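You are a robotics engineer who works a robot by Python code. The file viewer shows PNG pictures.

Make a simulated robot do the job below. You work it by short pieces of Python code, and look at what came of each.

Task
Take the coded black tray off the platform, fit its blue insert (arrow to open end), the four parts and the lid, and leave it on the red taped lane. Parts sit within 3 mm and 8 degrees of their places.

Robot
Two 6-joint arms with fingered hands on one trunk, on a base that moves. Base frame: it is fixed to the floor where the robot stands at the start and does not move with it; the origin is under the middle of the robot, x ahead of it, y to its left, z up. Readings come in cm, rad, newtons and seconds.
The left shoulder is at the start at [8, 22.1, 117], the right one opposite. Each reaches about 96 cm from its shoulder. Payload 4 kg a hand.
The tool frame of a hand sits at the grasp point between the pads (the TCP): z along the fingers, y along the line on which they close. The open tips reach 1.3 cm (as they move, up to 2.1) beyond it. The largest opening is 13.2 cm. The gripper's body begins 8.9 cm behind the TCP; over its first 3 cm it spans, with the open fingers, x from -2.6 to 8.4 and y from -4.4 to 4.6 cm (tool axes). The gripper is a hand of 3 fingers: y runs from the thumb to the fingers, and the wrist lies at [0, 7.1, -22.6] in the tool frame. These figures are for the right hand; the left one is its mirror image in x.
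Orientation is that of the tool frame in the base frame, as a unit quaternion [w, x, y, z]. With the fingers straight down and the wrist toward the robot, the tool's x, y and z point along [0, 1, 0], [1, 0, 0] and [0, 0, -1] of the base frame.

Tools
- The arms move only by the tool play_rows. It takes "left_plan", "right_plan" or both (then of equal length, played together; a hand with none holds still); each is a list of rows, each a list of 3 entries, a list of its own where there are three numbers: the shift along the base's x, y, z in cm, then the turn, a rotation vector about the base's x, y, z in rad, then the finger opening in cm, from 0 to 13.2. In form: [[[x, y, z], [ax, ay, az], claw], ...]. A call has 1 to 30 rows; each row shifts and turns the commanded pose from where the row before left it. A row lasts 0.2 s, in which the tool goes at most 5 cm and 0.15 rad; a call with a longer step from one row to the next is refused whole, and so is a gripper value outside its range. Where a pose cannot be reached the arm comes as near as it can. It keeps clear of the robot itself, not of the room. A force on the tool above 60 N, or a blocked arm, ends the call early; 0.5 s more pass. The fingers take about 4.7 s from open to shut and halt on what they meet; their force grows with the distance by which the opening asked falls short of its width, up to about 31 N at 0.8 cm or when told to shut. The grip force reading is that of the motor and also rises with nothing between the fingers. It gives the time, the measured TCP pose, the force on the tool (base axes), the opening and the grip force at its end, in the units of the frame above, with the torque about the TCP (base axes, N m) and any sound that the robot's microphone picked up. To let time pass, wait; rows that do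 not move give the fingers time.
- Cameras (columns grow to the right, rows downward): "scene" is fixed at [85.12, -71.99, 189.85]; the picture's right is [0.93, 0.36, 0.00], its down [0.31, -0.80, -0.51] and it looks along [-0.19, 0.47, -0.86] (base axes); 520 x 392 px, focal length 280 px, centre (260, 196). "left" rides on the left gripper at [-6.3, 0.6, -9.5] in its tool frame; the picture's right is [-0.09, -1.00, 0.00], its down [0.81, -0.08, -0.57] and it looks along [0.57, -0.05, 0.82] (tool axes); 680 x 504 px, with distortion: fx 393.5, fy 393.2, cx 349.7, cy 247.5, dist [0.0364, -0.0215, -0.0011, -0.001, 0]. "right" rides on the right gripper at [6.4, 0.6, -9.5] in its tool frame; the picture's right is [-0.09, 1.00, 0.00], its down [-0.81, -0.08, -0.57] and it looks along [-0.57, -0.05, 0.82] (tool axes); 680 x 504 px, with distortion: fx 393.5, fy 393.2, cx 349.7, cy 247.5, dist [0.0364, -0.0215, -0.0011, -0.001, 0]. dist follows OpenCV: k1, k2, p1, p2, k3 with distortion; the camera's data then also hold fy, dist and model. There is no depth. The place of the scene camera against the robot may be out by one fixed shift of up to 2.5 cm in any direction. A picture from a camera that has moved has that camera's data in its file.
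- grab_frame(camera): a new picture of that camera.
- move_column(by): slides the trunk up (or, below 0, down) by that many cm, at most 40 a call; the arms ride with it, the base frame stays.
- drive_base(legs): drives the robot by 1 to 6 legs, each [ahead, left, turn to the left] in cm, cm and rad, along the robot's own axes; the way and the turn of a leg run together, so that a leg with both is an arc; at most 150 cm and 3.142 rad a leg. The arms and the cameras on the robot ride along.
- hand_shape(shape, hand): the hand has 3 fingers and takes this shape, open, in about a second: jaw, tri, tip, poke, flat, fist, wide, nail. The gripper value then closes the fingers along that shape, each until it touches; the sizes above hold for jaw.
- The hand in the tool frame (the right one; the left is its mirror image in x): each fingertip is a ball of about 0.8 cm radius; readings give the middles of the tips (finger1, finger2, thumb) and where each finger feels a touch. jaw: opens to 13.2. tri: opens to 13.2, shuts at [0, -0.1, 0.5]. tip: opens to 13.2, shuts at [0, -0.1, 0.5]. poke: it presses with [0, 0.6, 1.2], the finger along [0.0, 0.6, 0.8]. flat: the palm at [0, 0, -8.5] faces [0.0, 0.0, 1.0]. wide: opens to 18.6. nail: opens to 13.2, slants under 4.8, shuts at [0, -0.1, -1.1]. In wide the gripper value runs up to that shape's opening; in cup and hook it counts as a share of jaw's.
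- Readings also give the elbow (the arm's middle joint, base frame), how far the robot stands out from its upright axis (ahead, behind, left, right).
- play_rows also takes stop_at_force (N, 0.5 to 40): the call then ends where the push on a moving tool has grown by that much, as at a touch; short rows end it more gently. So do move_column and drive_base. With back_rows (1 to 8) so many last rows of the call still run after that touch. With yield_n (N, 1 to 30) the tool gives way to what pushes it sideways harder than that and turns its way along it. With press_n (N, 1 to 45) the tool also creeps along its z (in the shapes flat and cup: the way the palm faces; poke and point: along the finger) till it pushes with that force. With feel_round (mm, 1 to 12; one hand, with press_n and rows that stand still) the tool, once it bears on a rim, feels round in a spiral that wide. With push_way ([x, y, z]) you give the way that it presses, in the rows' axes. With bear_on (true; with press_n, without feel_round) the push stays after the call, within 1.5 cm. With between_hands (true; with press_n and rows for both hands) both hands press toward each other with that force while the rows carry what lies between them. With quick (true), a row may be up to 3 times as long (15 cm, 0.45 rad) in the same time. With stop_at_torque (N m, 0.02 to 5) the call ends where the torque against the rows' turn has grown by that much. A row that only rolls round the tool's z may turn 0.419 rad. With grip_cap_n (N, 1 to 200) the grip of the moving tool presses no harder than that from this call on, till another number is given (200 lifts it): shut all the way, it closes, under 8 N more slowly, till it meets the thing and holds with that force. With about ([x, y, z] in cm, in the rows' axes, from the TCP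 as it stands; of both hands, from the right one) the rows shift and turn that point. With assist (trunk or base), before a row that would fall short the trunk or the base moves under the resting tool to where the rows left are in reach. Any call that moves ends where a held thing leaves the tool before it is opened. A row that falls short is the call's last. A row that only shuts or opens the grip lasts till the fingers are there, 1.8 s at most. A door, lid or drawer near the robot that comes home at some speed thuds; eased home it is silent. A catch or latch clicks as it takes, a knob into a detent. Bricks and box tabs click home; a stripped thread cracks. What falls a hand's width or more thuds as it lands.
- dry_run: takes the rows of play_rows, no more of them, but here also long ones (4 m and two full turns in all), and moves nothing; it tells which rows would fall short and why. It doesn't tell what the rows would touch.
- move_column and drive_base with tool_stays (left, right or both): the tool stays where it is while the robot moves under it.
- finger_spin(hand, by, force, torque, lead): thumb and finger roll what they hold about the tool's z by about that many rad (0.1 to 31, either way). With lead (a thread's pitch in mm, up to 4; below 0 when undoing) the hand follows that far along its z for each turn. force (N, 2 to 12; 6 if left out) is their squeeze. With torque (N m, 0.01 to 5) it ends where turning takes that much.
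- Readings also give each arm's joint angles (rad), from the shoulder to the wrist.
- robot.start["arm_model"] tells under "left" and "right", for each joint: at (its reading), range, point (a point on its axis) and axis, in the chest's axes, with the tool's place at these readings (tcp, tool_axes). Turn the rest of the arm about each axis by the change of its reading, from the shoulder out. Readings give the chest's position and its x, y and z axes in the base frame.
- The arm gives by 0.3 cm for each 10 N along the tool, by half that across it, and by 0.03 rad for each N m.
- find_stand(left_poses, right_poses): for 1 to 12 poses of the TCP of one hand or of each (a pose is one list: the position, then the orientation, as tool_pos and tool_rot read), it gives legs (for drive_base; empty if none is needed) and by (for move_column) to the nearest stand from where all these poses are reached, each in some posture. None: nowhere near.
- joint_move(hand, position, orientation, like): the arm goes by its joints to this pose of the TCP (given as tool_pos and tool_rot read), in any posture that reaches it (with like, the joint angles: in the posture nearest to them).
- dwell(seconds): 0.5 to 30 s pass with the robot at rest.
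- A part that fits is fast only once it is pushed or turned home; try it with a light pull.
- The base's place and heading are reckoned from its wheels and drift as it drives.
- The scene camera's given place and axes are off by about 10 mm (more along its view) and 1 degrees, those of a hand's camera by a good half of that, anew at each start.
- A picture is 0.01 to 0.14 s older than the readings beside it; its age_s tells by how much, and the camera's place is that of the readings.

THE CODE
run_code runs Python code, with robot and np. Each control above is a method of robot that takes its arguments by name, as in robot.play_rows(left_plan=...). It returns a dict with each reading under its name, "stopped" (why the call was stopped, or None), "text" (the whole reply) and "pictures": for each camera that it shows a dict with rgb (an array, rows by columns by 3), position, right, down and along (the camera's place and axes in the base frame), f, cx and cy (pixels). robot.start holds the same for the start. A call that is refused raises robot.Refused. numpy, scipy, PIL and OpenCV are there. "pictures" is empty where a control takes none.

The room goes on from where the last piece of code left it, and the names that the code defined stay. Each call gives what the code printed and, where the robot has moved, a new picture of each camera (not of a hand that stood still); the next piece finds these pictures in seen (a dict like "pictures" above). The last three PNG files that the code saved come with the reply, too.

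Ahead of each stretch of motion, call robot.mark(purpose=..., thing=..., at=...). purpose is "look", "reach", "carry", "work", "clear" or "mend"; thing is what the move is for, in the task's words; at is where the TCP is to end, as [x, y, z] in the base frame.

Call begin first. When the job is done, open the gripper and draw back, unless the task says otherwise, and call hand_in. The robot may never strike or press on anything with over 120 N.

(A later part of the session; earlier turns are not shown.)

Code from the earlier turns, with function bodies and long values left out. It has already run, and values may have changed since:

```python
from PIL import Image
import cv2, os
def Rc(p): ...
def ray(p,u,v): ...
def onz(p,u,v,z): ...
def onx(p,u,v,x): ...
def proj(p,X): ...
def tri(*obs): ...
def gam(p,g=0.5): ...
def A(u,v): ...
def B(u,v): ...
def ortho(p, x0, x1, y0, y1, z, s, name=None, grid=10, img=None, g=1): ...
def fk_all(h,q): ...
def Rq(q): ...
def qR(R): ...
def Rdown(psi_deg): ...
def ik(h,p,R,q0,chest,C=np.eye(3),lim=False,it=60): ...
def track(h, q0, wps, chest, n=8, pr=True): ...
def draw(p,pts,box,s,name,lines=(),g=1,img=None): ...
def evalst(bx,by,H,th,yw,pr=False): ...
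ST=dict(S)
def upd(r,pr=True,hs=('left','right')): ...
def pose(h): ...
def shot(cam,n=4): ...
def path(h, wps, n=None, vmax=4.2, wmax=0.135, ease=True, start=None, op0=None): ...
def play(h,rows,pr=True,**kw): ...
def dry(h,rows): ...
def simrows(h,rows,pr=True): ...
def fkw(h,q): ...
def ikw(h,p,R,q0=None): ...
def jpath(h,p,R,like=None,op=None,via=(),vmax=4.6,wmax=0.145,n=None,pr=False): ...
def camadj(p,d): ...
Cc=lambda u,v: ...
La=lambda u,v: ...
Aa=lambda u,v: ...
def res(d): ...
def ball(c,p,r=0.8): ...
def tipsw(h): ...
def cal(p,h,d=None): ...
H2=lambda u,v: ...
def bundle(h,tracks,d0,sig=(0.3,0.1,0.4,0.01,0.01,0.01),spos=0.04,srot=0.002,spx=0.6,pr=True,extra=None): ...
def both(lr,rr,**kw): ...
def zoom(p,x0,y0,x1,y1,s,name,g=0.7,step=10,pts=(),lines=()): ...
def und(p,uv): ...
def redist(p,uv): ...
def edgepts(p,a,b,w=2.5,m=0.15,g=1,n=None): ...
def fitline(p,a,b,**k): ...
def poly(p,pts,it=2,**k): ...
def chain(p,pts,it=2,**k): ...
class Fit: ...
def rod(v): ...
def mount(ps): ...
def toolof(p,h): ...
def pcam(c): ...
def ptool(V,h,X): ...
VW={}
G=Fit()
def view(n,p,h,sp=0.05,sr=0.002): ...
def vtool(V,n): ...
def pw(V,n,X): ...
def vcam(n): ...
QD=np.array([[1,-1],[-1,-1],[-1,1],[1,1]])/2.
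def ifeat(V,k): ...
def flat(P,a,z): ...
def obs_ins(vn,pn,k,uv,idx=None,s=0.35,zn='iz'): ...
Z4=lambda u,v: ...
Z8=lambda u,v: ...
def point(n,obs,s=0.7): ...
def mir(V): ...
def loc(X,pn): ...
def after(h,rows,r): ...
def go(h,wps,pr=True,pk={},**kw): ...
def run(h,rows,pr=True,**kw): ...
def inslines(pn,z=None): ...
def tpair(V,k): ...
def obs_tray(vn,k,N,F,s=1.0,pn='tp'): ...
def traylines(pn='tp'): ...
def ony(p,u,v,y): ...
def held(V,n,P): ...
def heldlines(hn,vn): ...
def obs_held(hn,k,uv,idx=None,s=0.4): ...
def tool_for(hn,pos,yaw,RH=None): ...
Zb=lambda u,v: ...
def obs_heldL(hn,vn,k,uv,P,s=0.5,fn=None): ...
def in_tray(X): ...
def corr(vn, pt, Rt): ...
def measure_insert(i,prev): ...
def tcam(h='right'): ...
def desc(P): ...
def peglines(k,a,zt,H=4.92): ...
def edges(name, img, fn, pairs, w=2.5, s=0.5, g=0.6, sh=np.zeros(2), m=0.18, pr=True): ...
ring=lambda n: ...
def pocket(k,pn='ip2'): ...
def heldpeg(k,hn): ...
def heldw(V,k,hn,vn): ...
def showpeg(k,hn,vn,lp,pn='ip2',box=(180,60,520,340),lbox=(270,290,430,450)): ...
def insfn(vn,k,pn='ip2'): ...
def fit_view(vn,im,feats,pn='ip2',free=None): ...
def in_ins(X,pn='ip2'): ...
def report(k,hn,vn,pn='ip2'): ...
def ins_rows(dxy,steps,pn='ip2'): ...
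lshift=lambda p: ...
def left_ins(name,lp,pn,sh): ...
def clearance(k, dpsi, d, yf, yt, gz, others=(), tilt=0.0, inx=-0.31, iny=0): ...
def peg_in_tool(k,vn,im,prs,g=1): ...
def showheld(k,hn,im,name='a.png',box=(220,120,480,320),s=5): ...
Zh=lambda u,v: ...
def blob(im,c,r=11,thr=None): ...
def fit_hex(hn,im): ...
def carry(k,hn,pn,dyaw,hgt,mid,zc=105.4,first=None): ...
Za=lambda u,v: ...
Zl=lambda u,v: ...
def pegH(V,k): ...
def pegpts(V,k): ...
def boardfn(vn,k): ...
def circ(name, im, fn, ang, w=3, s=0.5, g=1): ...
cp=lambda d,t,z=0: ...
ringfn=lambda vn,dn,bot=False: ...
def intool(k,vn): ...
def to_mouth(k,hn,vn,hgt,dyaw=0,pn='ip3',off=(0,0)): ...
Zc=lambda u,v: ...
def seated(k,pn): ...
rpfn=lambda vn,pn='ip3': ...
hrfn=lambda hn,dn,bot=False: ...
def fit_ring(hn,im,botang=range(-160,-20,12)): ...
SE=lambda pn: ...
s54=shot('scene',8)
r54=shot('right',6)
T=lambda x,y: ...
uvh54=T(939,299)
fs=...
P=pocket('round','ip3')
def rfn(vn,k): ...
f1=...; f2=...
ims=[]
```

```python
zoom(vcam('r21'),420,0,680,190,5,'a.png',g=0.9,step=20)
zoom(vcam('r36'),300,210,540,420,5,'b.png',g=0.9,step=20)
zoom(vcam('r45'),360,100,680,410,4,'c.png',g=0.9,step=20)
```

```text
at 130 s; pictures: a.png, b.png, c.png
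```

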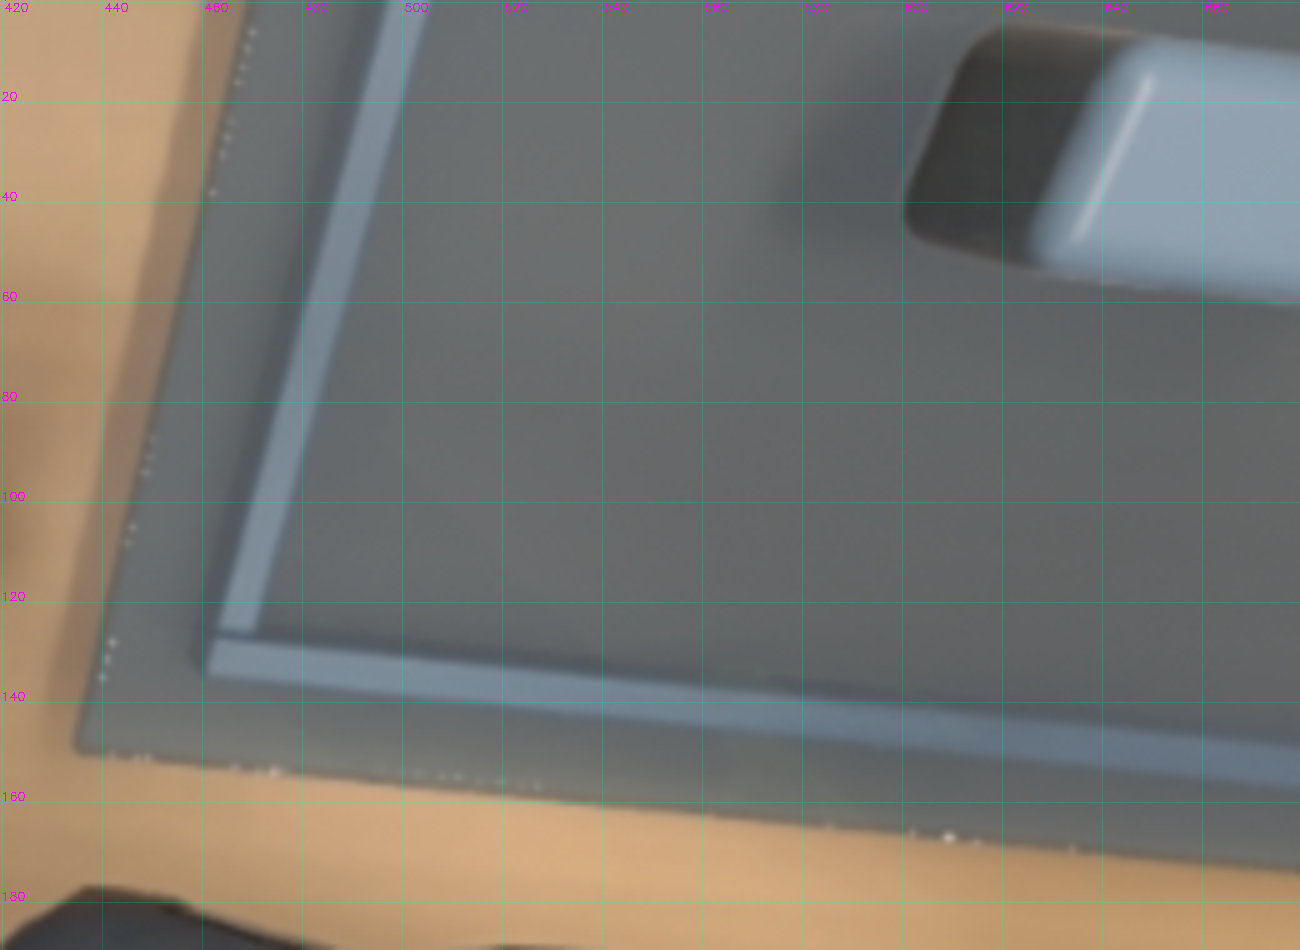

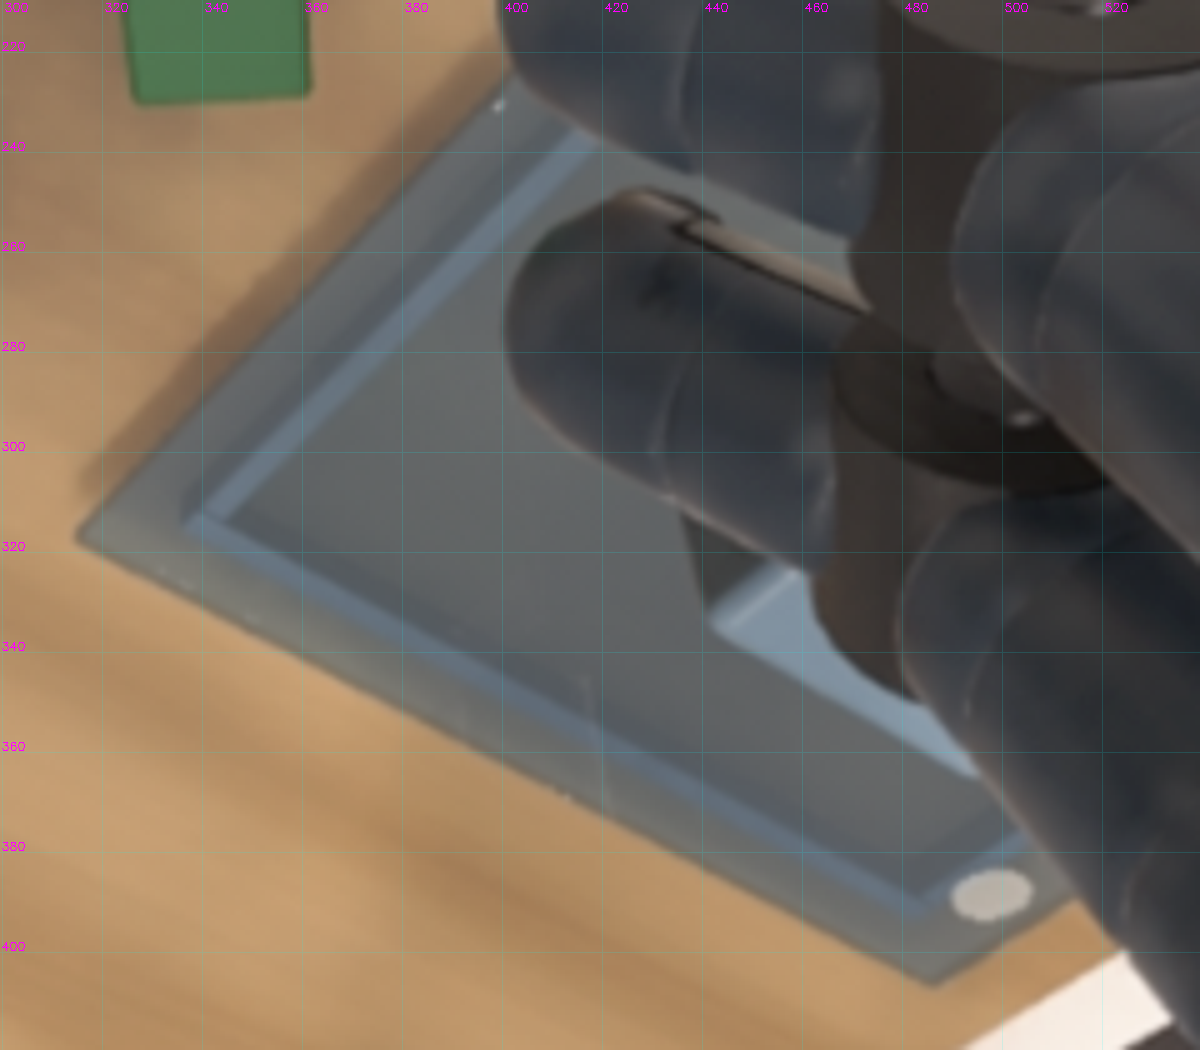

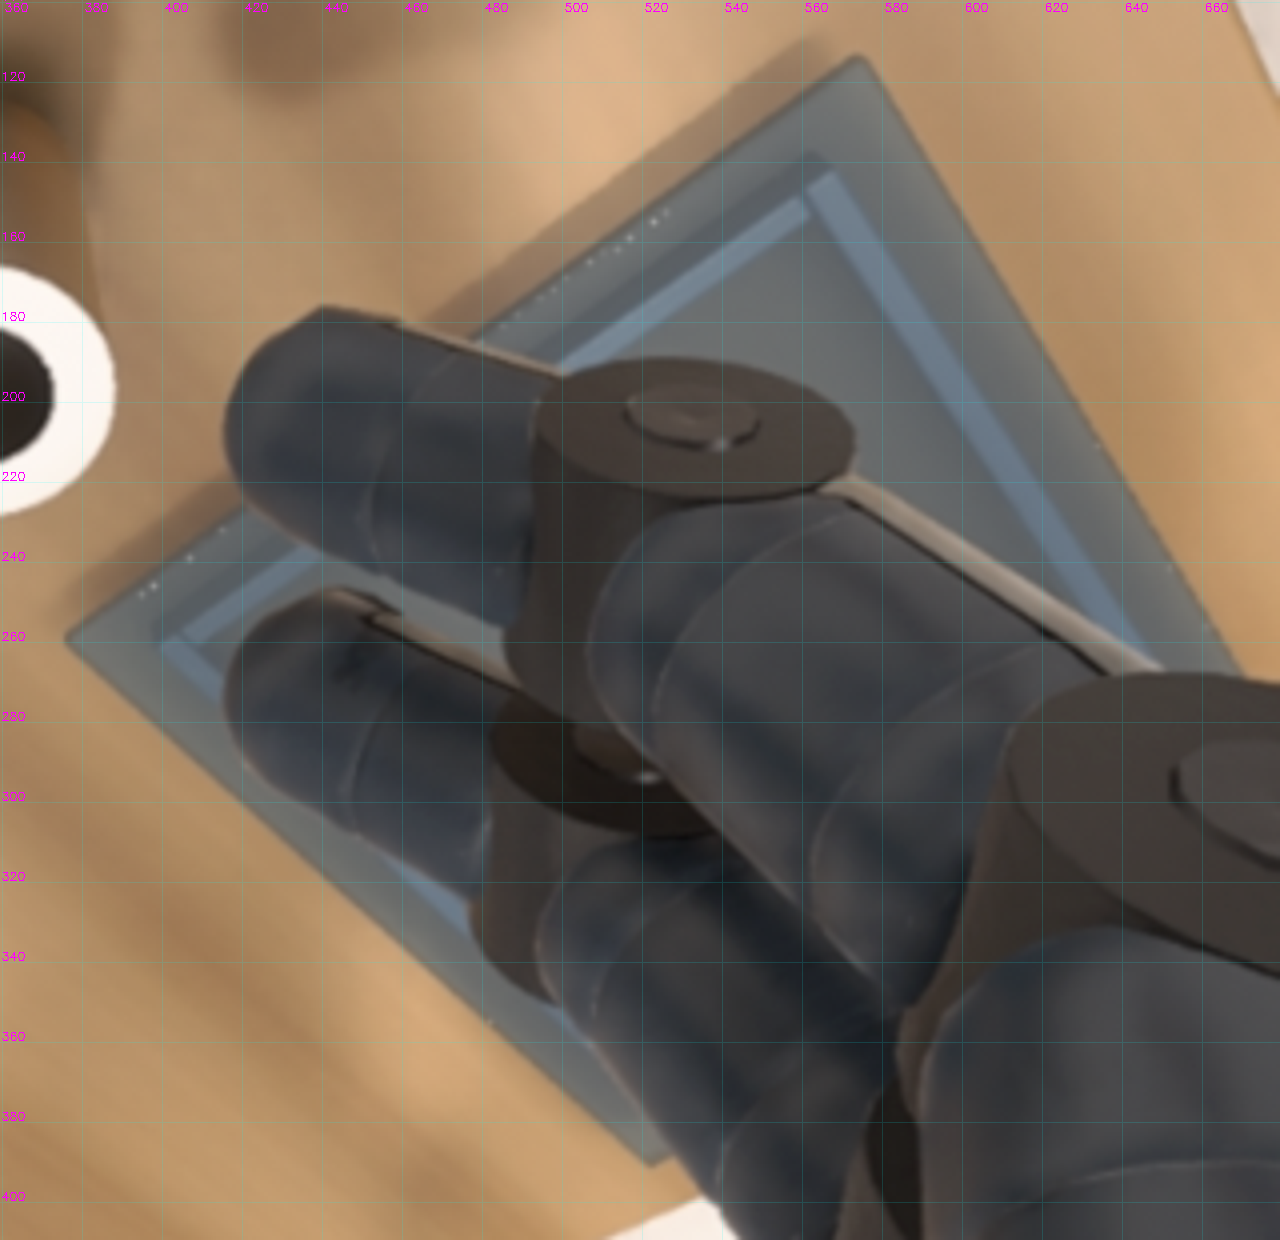

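```python
print(onz(vcam('r36'),497.5,388.5,93.3), onz(vcam('r36'),486,407,93.3), onz(vcam('r36'),314,317,93.3))
print(tri((vcam('r36'),314,317.3),(vcam('r45'),375,259),(vcam('r21'),433.5,150.5)))
print(tri((vcam('r36'),486,407.2),(vcam('r45'),522,391.5)))
print(onz(vcam('r45'),574.5,112,93.3))
zoom(vcam('r12'),250,0,540,70,4.5,'a.png',g=0.9,step=20)
zoom(s54,220,295,300,365,14,'b.png',g=0.9,step=10)
zoom(vcam('l8'),310,400,480,490,7,'c.png',g=0.9,step=20)
```

```text
[ 75.611 -59.697  93.3  ] [ 74.668 -57.811  93.3  ] [ 89.242 -57.756  93.3  ]
(array([ 89.347, -57.733,  93.26 ]), [2.1356056643571133, 1.4959583986923781, 1.3631539374479869])
(array([ 74.665, -57.79 ,  93.215]), [1.2516315696793732, 1.3338856748268082])
[ 89.554 -68.324  93.3  ]
at 130 s; pictures: a.png, b.png, c.png
```

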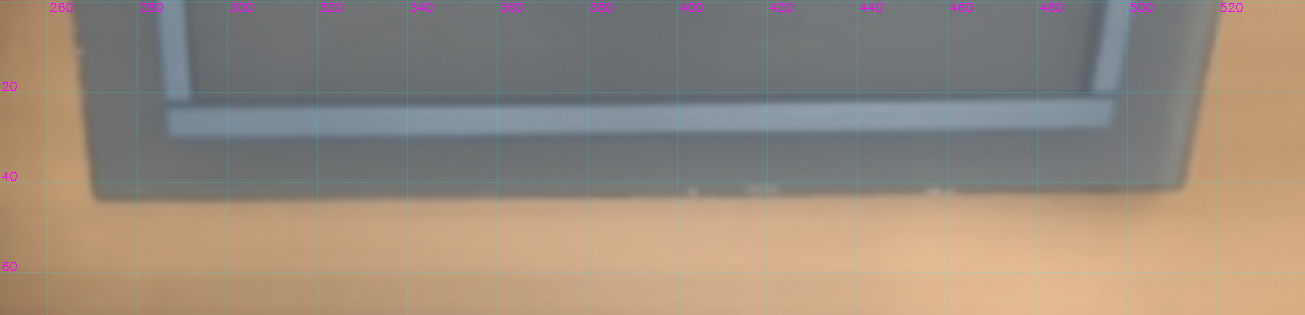

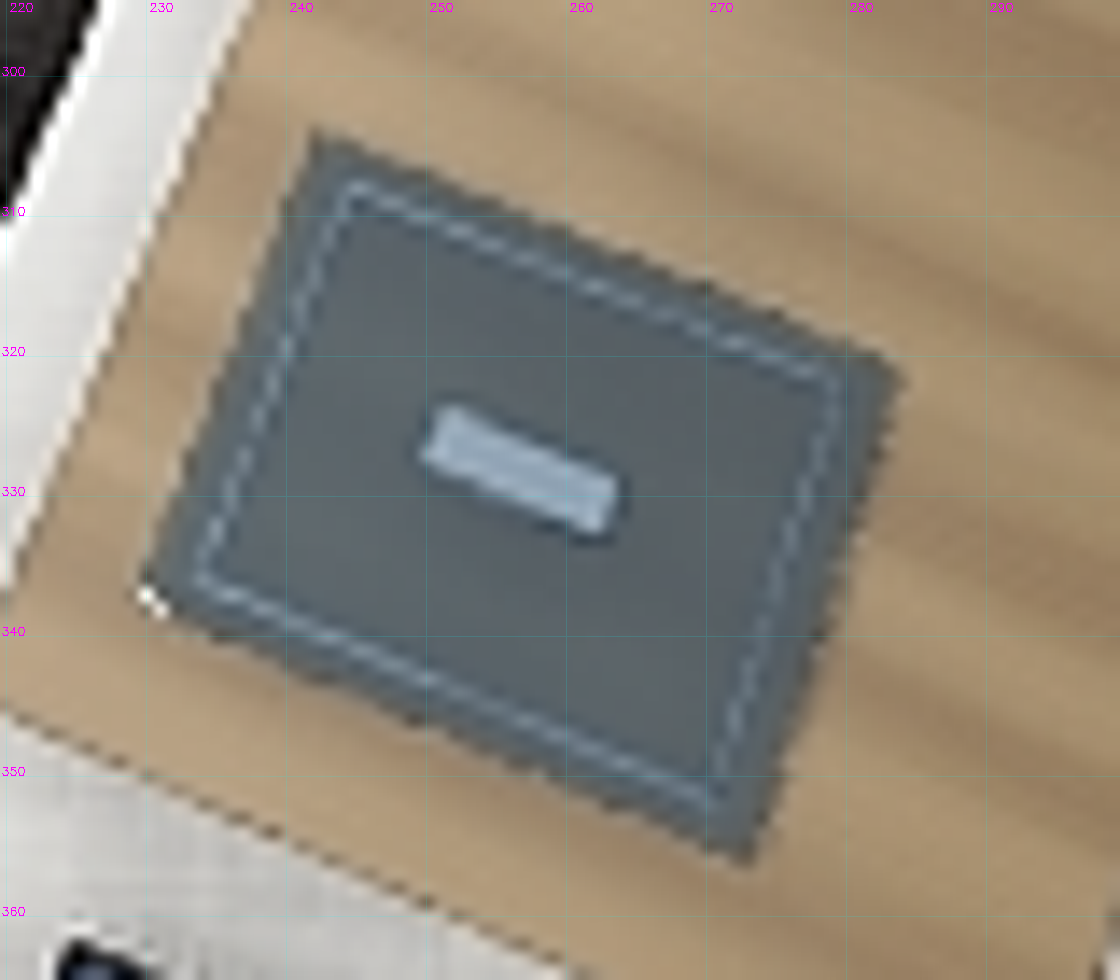

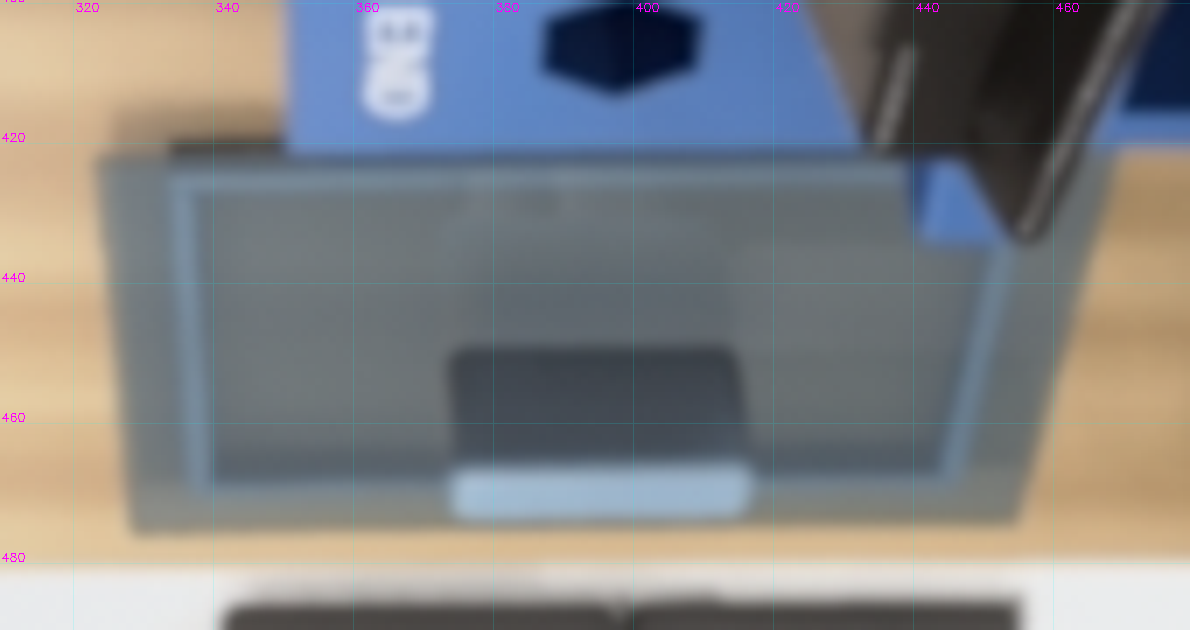

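```python
G.terms=[]
G.var('lp',[82.1,-63.05,0.01],[1,1,.1]); G.var('lz',[93.3],[.4]); G.var('ldim',[14.65,10.55],[.5,.5]); G.var('lrib',[12.4,9.0,0.3,-0.15,0.0],[.5,.5,.15,.1,.3]); G.var('lh',[4.4,1.4,2.2],[.6,.4,.8])
def lfeat(V,k):
    if k=='out': return np.c_[QD*V['ldim'],np.zeros(4)]
    a=V['lrib']
    if k=='ribo': return np.c_[QD*a[:2]+[a[4],0],np.full(4,a[3])]
    if k=='ribi': return np.c_[QD*(a[:2]-2*a[2])+[a[4],0],np.full(4,a[3])]
    if k=='htop': return np.c_[QD*V['lh'][:2],np.full(4,V['lh'][2])]
    if k=='hbot': return np.c_[QD*V['lh'][:2],np.zeros(4)]
def lidfn(vn,k,pn='lp'): return lambda V:pw(V,vn,flat(lfeat(V,k),V[pn],V['lz']))
def lidlines(pn='lp',z=None,ks=('out','ribo','ribi','htop','hbot')):
    L=[flat(lfeat(G.v,k),G.v[pn] if isinstance(pn,str) else pn,G.v['lz'] if z is None else z) for k in ks]; return [np.r_[a,a[:1]] for a in L]
def lobs(vn,k,i,uv,s=0.8,pn='lp'):
    fn=lidfn(vn,k,pn); uv=np.array(uv,float); G.add(f'{vn} lid {k}{i}',lambda V:(fn(V)[i]-uv)/s)
# QD: 0:(+x,-y) 1:(-x,-y) 2:(-x,+y) 3:(+x,+y)
lobs('r36','out',3,(314,317.3)); lobs('r36','out',2,(486,407.2)); lobs('r45','out',3,(375,259)); lobs('r45','out',2,(522,391.5)); lobs('r45','out',0,(574.5,112))
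lobs('r21','out',3,(433.5,150.5)); lobs('r21','ribo',3,(460.7,134.3)); lobs('r45','ribo',0,(567.5,142.3)); lobs('r45','ribo',3,(399,261.3)); lobs('r36','ribo',3,(336,314.5)); lobs('r36','ribo',2,(482.5,393))
lobs('r12','out',3,(270,44.5)); lobs('r12','out',2,(512.7,42)); lobs('r12','ribo',3,(287,30)); lobs('r12','ribo',2,(496.7,27.3))
VS=['r21','r22','r36','r37','r45','r46','r12']
for n in VS: G.prior['v'+n]=(G.v['v'+n].copy(),np.array([.08]*3+[.004]*3))
FR=['lp','lz','ldim','lrib']+['v'+n for n in VS]
G.solve(FR); G.show(*FR[:4])
for w in (2.5,):
    edges('r21 lo',vcam('r21'),lidfn('r21','out'),[(3,0,0,.5),(3,2,0,.55)],w=w,g=1)
    edges('r21 lro',vcam('r21'),lidfn('r21','ribo'),[(3,0,0,.5),(3,2,0,.55)],w=w,g=1)
    edges('r21 lri',vcam('r21'),lidfn('r21','ribi'),[(3,0,0,.5),(3,2,0,.55)],w=w,g=1)
    edges('r12 lo',vcam('r12'),lidfn('r12','out'),[(3,2)],w=w,g=1)
    edges('r12 lro',vcam('r12'),lidfn('r12','ribo'),[(3,2)],w=w,g=1)
    edges('r36 lo',vcam('r36'),lidfn('r36','out'),[(3,2),(3,0,0,.55)],w=w,g=1)
    edges('r45 lo',vcam('r45'),lidfn('r45','out'),[(3,2,.3,1),(0,3,0,.4),(0,1,0,.45)],w=w,g=1)
    edges('r45 lro',vcam('r45'),lidfn('r45','ribo'),[(0,3,0,.3),(0,1,0,.4)],w=w,g=1)
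    edges('r45 lri',vcam('r45'),lidfn('r45','ribi'),[(0,3,0,.25),(0,1,0,.4)],w=w,g=1)
    G.solve(FR); G.show(*FR[:4])
draw(vcam('r21'),[],(420,0,680,190),5,'a.png',lines=lidlines())
draw(vcam('l8'),[],(310,400,480,490),7,'b.png',lines=lidlines())
draw(vcam('r36'),[],(300,210,540,420),5,'c.png',lines=lidlines())
```

```text
rms 0.26 ; worst: []
lp [82.187, -63.08, 0.0064] sd [0.099, 0.058, 0.003]
lz [93.3102] sd [0.139]
ldim [14.5125, 10.5707] sd [0.099, 0.09]
lrib [12.3834, 9.0847, 0.3, -0.2081, -0.0037] sd [0.088, 0.084, 0.15, 0.057, 0.041]
rms 0.35 ; worst: []
lp [82.1985, -63.0854, 0.0069] sd [0.097, 0.055, 0.003]
lz [93.3047] sd [0.136]
ldim [14.5224, 10.6002] sd [0.097, 0.084]
lrib [12.3795, 9.1103, 0.3129, -0.207, -0.0108] sd [0.085, 0.075, 0.011, 0.045, 0.036]
at 130 s; pictures: a.png, b.png, c.png
```

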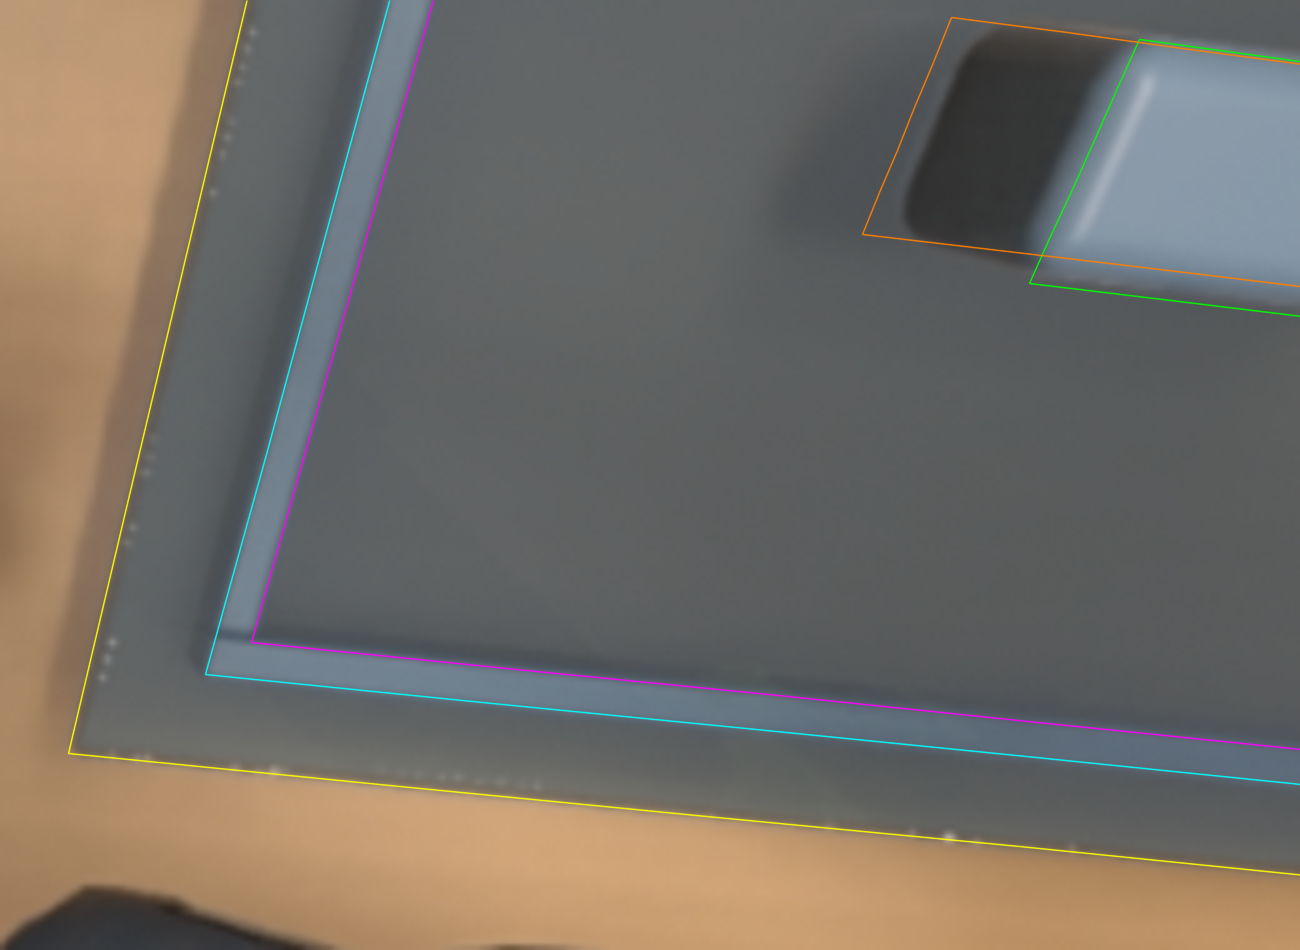

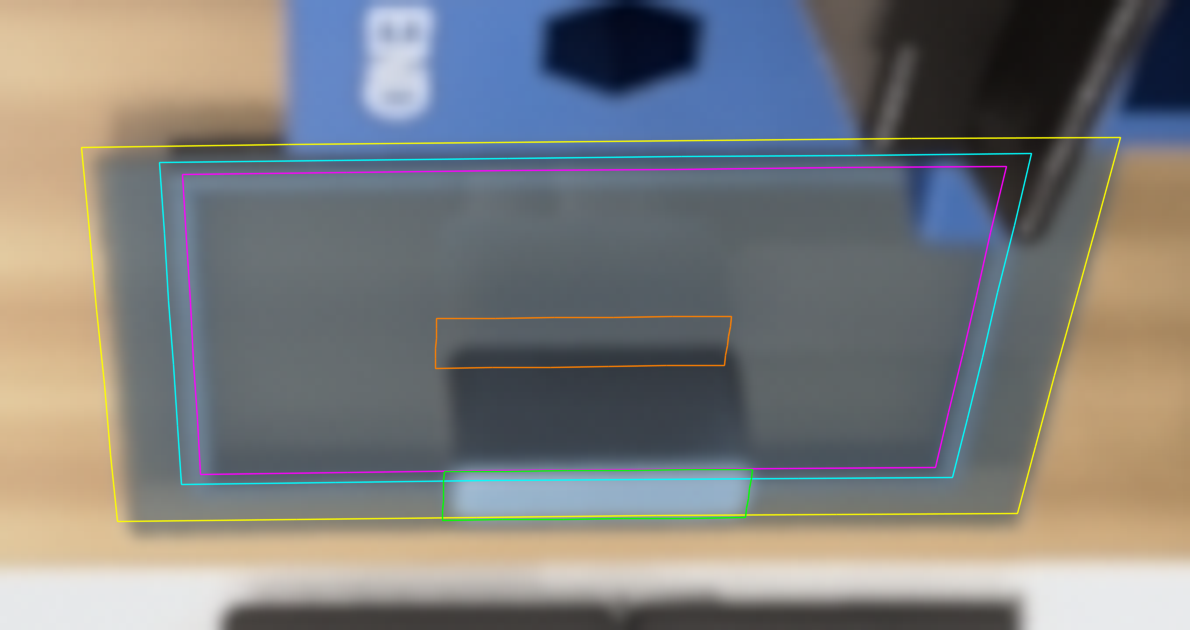

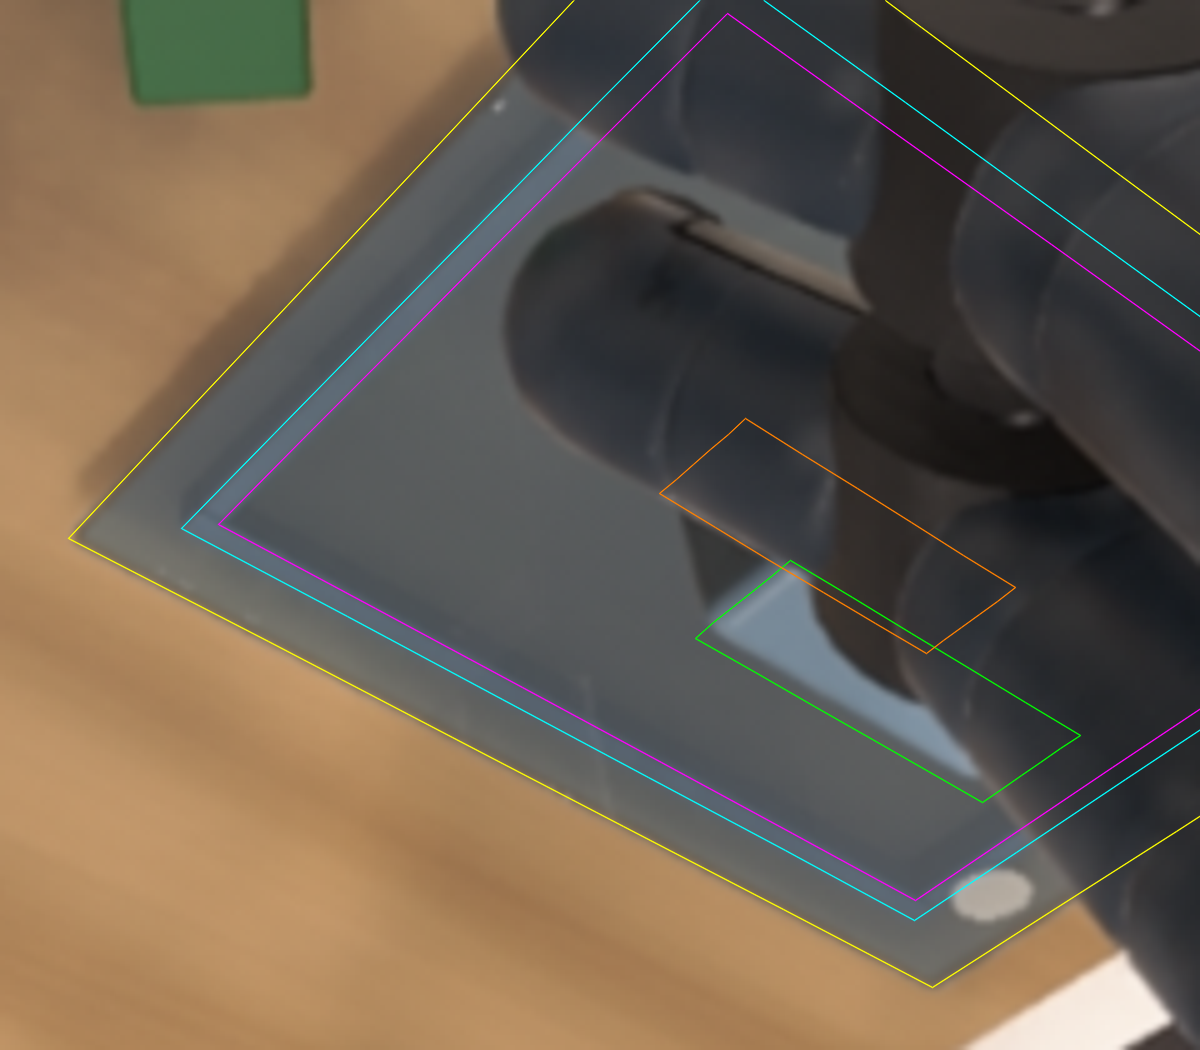

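```python
ims=[]
for n in ['r18','r19','r20','r25','r27','r33','r35','r41','r44','r50','r51','l10']:
    if n in VW:
        im=gam(VW[n][3]['rgb'],0.6).copy(); cv2.putText(im,n,(10,30),0,1,(255,0,0),2); ims.append(im)
Image.fromarray(np.vstack([np.hstack(ims[i:i+2]) for i in range(0,4,2)])).save('a.png')
Image.fromarray(np.vstack([np.hstack(ims[i:i+2]) for i in range(4,8,2)])).save('b.png')
Image.fromarray(np.vstack([np.hstack(ims[i:i+2]) for i in range(8,12,2)])).save('c.png')
```

```text
at 130 s; pictures: a.png, b.png, c.png
```

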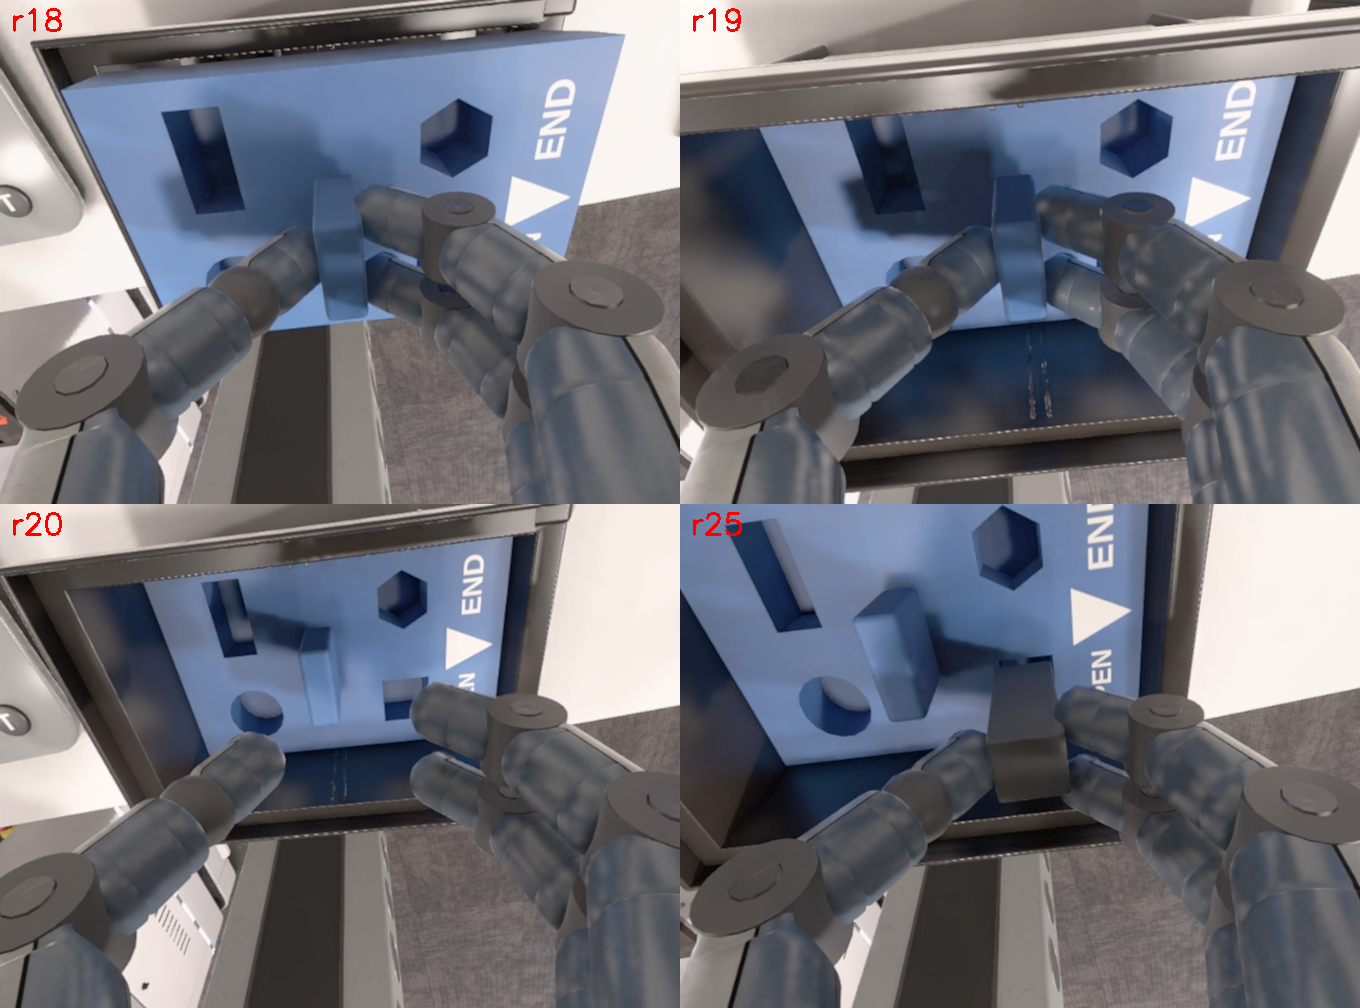

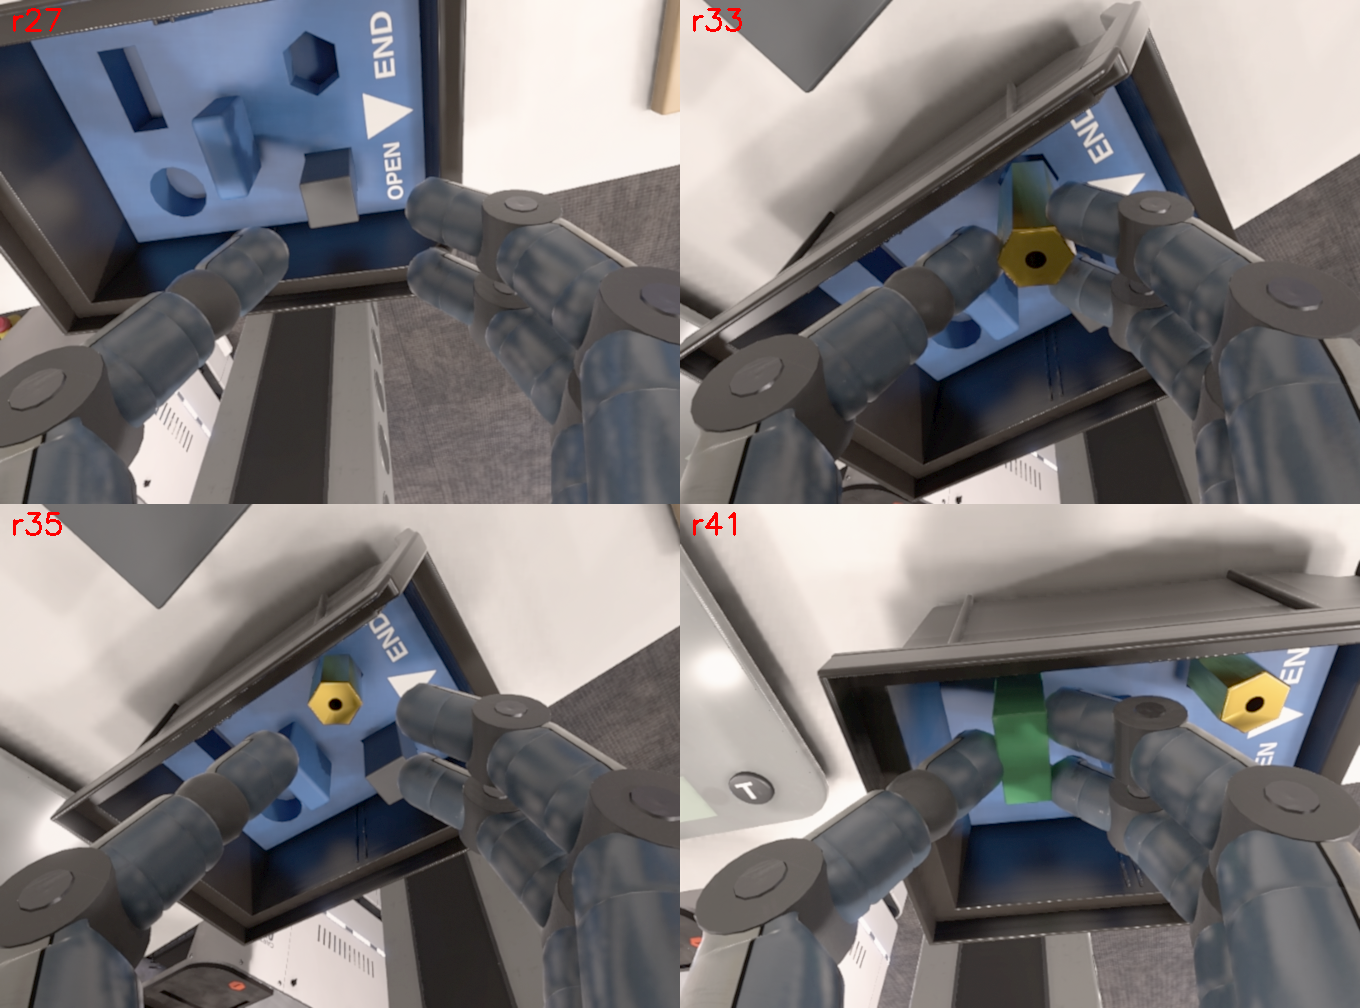

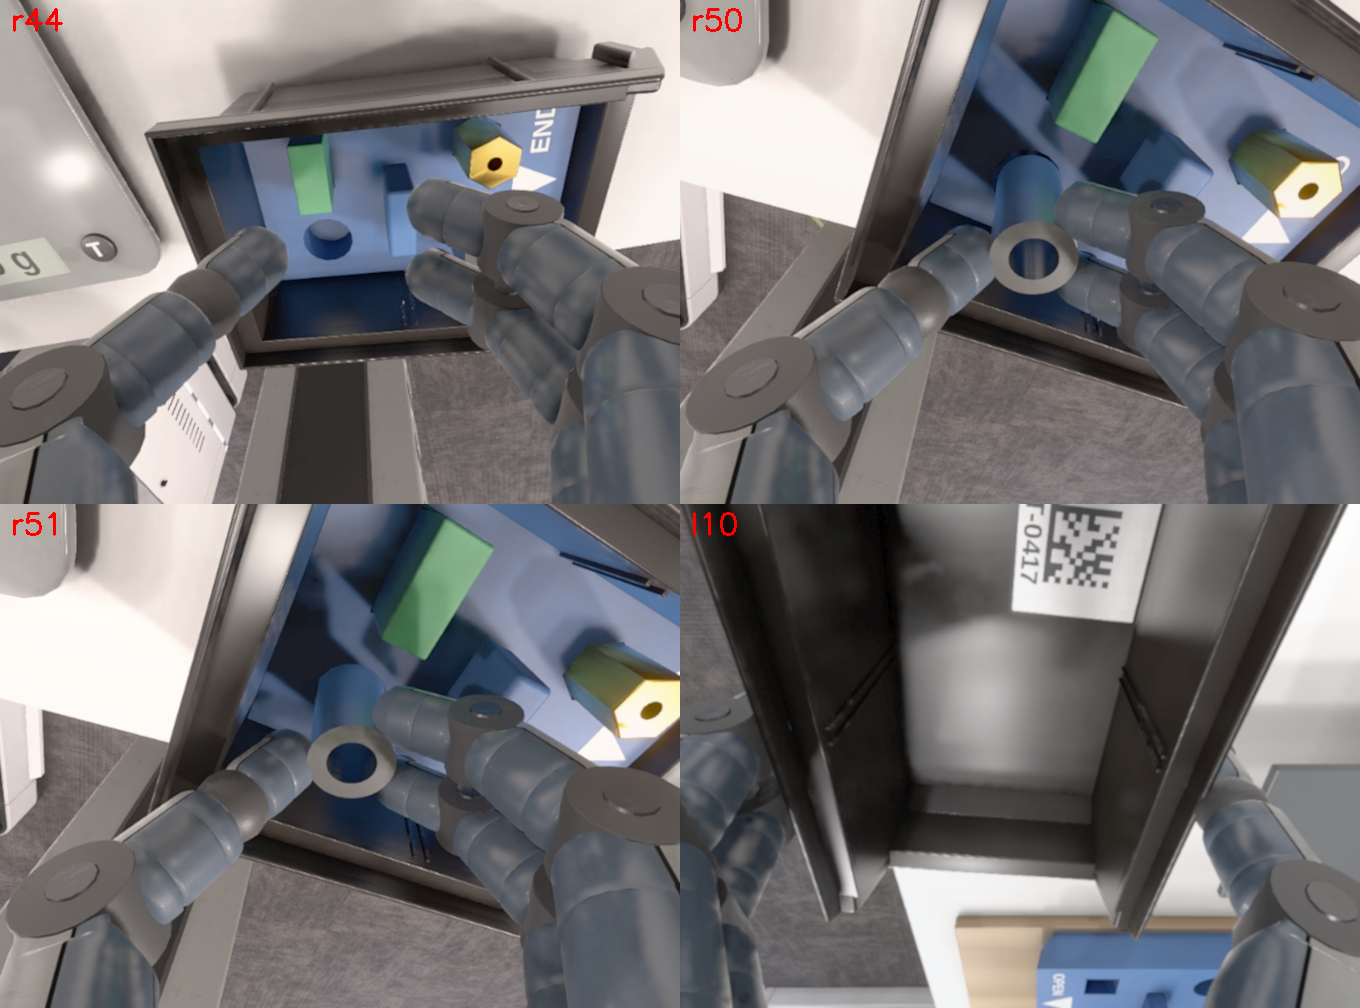

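```python
q0=np.array(ST['right_joint angles']); print(q0, ST['chest position'])
print([ (j['range']) for j in robot.start['arm_model']['right']['joints']] if 'joints' in robot.start['arm_model']['right'] else robot.start['arm_model']['right'])
PL=np.array([82.2,-63.08,94.9]); PT_=np.array([77.07,-26.75,100.6])
for nm,P_ in (('lid',PL),('tray',PT_)):
    for rng in (range(-76,100,15),range(-76,-280,-15)):
        q=q0.copy(); out=[]
        for psi in rng:
            q,e,m,el=ikw('right',P_,psi,q); out.append((psi,round(float(m),2) if e<1e-2 else None))
        print(nm,out)
for P_,psi,like in ((PL,90,[0.58,0.1,0,1.6,-0.59,-1.34,-2.13]),(PL+[0,0,12],90,[0.58,0.1,0,1.6,-0.59,-1.34,-2.13]),(PT_,173.4,[-0.25,-0.38,0,2.29,-0.23,-1.25,-2.8]),(PT_+[0,0,5],173.4,[-0.25,-0.38,0,2.29,-0.23,-1.25,-2.8])):
    print(ikw('right',P_,psi,like))
print(ikw('right',PL,-90,q0)); print(ikw('right',PT_,-6.6,q0))
```

```text
[-0.033 -0.209  0.     2.075 -2.4    1.925 -1.532] [39.86, -11.3, 156.52]
{'at': [-0.03944, 1.4097, 0.0, 2.2054, -0.02793, 1.97362, 0.0192], 'range': [[-1.8675, 1.8675], [-1.15192, 2.16421], [0.0, 0.0], [0.03491, 2.56563], [-2.86234, 2.86234], [-2.00713, 2.00713], [-3.00197, 3.00197]], 'point': [[7.64, -22.13, 10.39], [7.67, -22.13, 0.03], [18.77, -21.69, -1.75], [45.27, -20.65, -2.14], [43.63, -20.72, 9.33], [32.97, -21.14, 30.0], [28.51, -21.14, 24.61]], 'axis': [[0.0028, 0.0004, -1.0], [0.0394, -0.9992, -0.0003], [0.0, 0.0, 0.0], [0.0394, -0.9992, -0.0003], [-0.4581, -0.0183, 0.8887], [0.0146, -0.9998, -0.0131], [-0.638, 0.0008, -0.77]], 'slides': [False, False, False, False, False, False, False], 'tcp': [26.04, -21.12, 7.39], 'tool_axes': [[0.0002, 1.0, 0.0008], [1.0, -0.0002, 0.0062], [0.0062, 0.0008, -1.0]]}
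lid [(-76, -0.1), (-61, -0.15), (-46, -0.22), (-31, -0.39), (-16, -0.59), (-1, -0.85), (14, -1.09), (29, -1.31), (44, -1.53), (59, -1.74), (74, -1.95), (89, -2.19)]
lid [(-76, -0.1), (-91, -0.01), (-106, 0.1), (-121, 0.23), (-136, 0.38), (-151, 0.4), (-166, 0.35), (-181, 0.25), (-196, 0.09), (-211, -0.12), (-226, -0.37), (-241, -0.6), (-256, -0.77), (-271, -0.89)]
tray [(-76, 0.1), (-61, -0.06), (-46, -0.2), (-31, -0.32), (-16, -0.41), (-1, -0.48), (14, -0.49), (29, -0.52), (44, -0.81), (59, -1.08), (74, -1.31), (89, -1.51)]
tray [(-76, 0.1), (-91, 0.26), (-106, 0.39), (-121, 0.3), (-136, 0.17), (-151, -0.02), (-166, -0.26), (-181, -0.5), (-196, -0.7), (-211, -0.85), (-226, -0.94), (-241, -0.98), (-256, -1.0), (-271, -0.98)]
(array([ 0.58 ,  0.085,  0.   ,  1.536, -0.603, -1.254, -2.066]), np.float64(1.879893437593329e-05), np.float64(0.7535400119027582), array([ 53.442, -37.21 , 119.501]))
(array([ 0.58 ,  0.121,  0.   ,  1.844, -0.57 , -1.542, -2.259]), np.float64(1.4189907613454867e-06), np.float64(0.4654950846014656), array([ 54.558, -37.935, 119.777]))
(array([-0.32 , -0.388,  0.   ,  2.149, -0.305, -1.131, -2.665]), np.float64(2.244832675622183e-07), np.float64(0.33707972680669496), array([ 37.495, -36.772, 120.368]))
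(array([-0.32 , -0.365,  0.   ,  2.28 , -0.288, -1.278, -2.713]), np.float64(9.853598365316e-06), np.float64(0.285915404013533), array([ 38.288, -36.509, 120.134]))
(array([ 0.817,  0.351,  0.   ,  1.179, -2.631,  2.023, -2.276]), np.float64(3.708617277147038e-05), np.float64(-0.01595166267169157), array([ 58.874, -45.377, 122.631]))
(array([-0.157, -0.027,  0.   ,  1.829, -2.861,  2.464, -2.708]), np.float64(1.523067852838032e-06), np.float64(-0.4570087477511562), array([ 50.368, -32.96 , 118.952]))
at 130 s; pictures: none, as the robot has not moved
```

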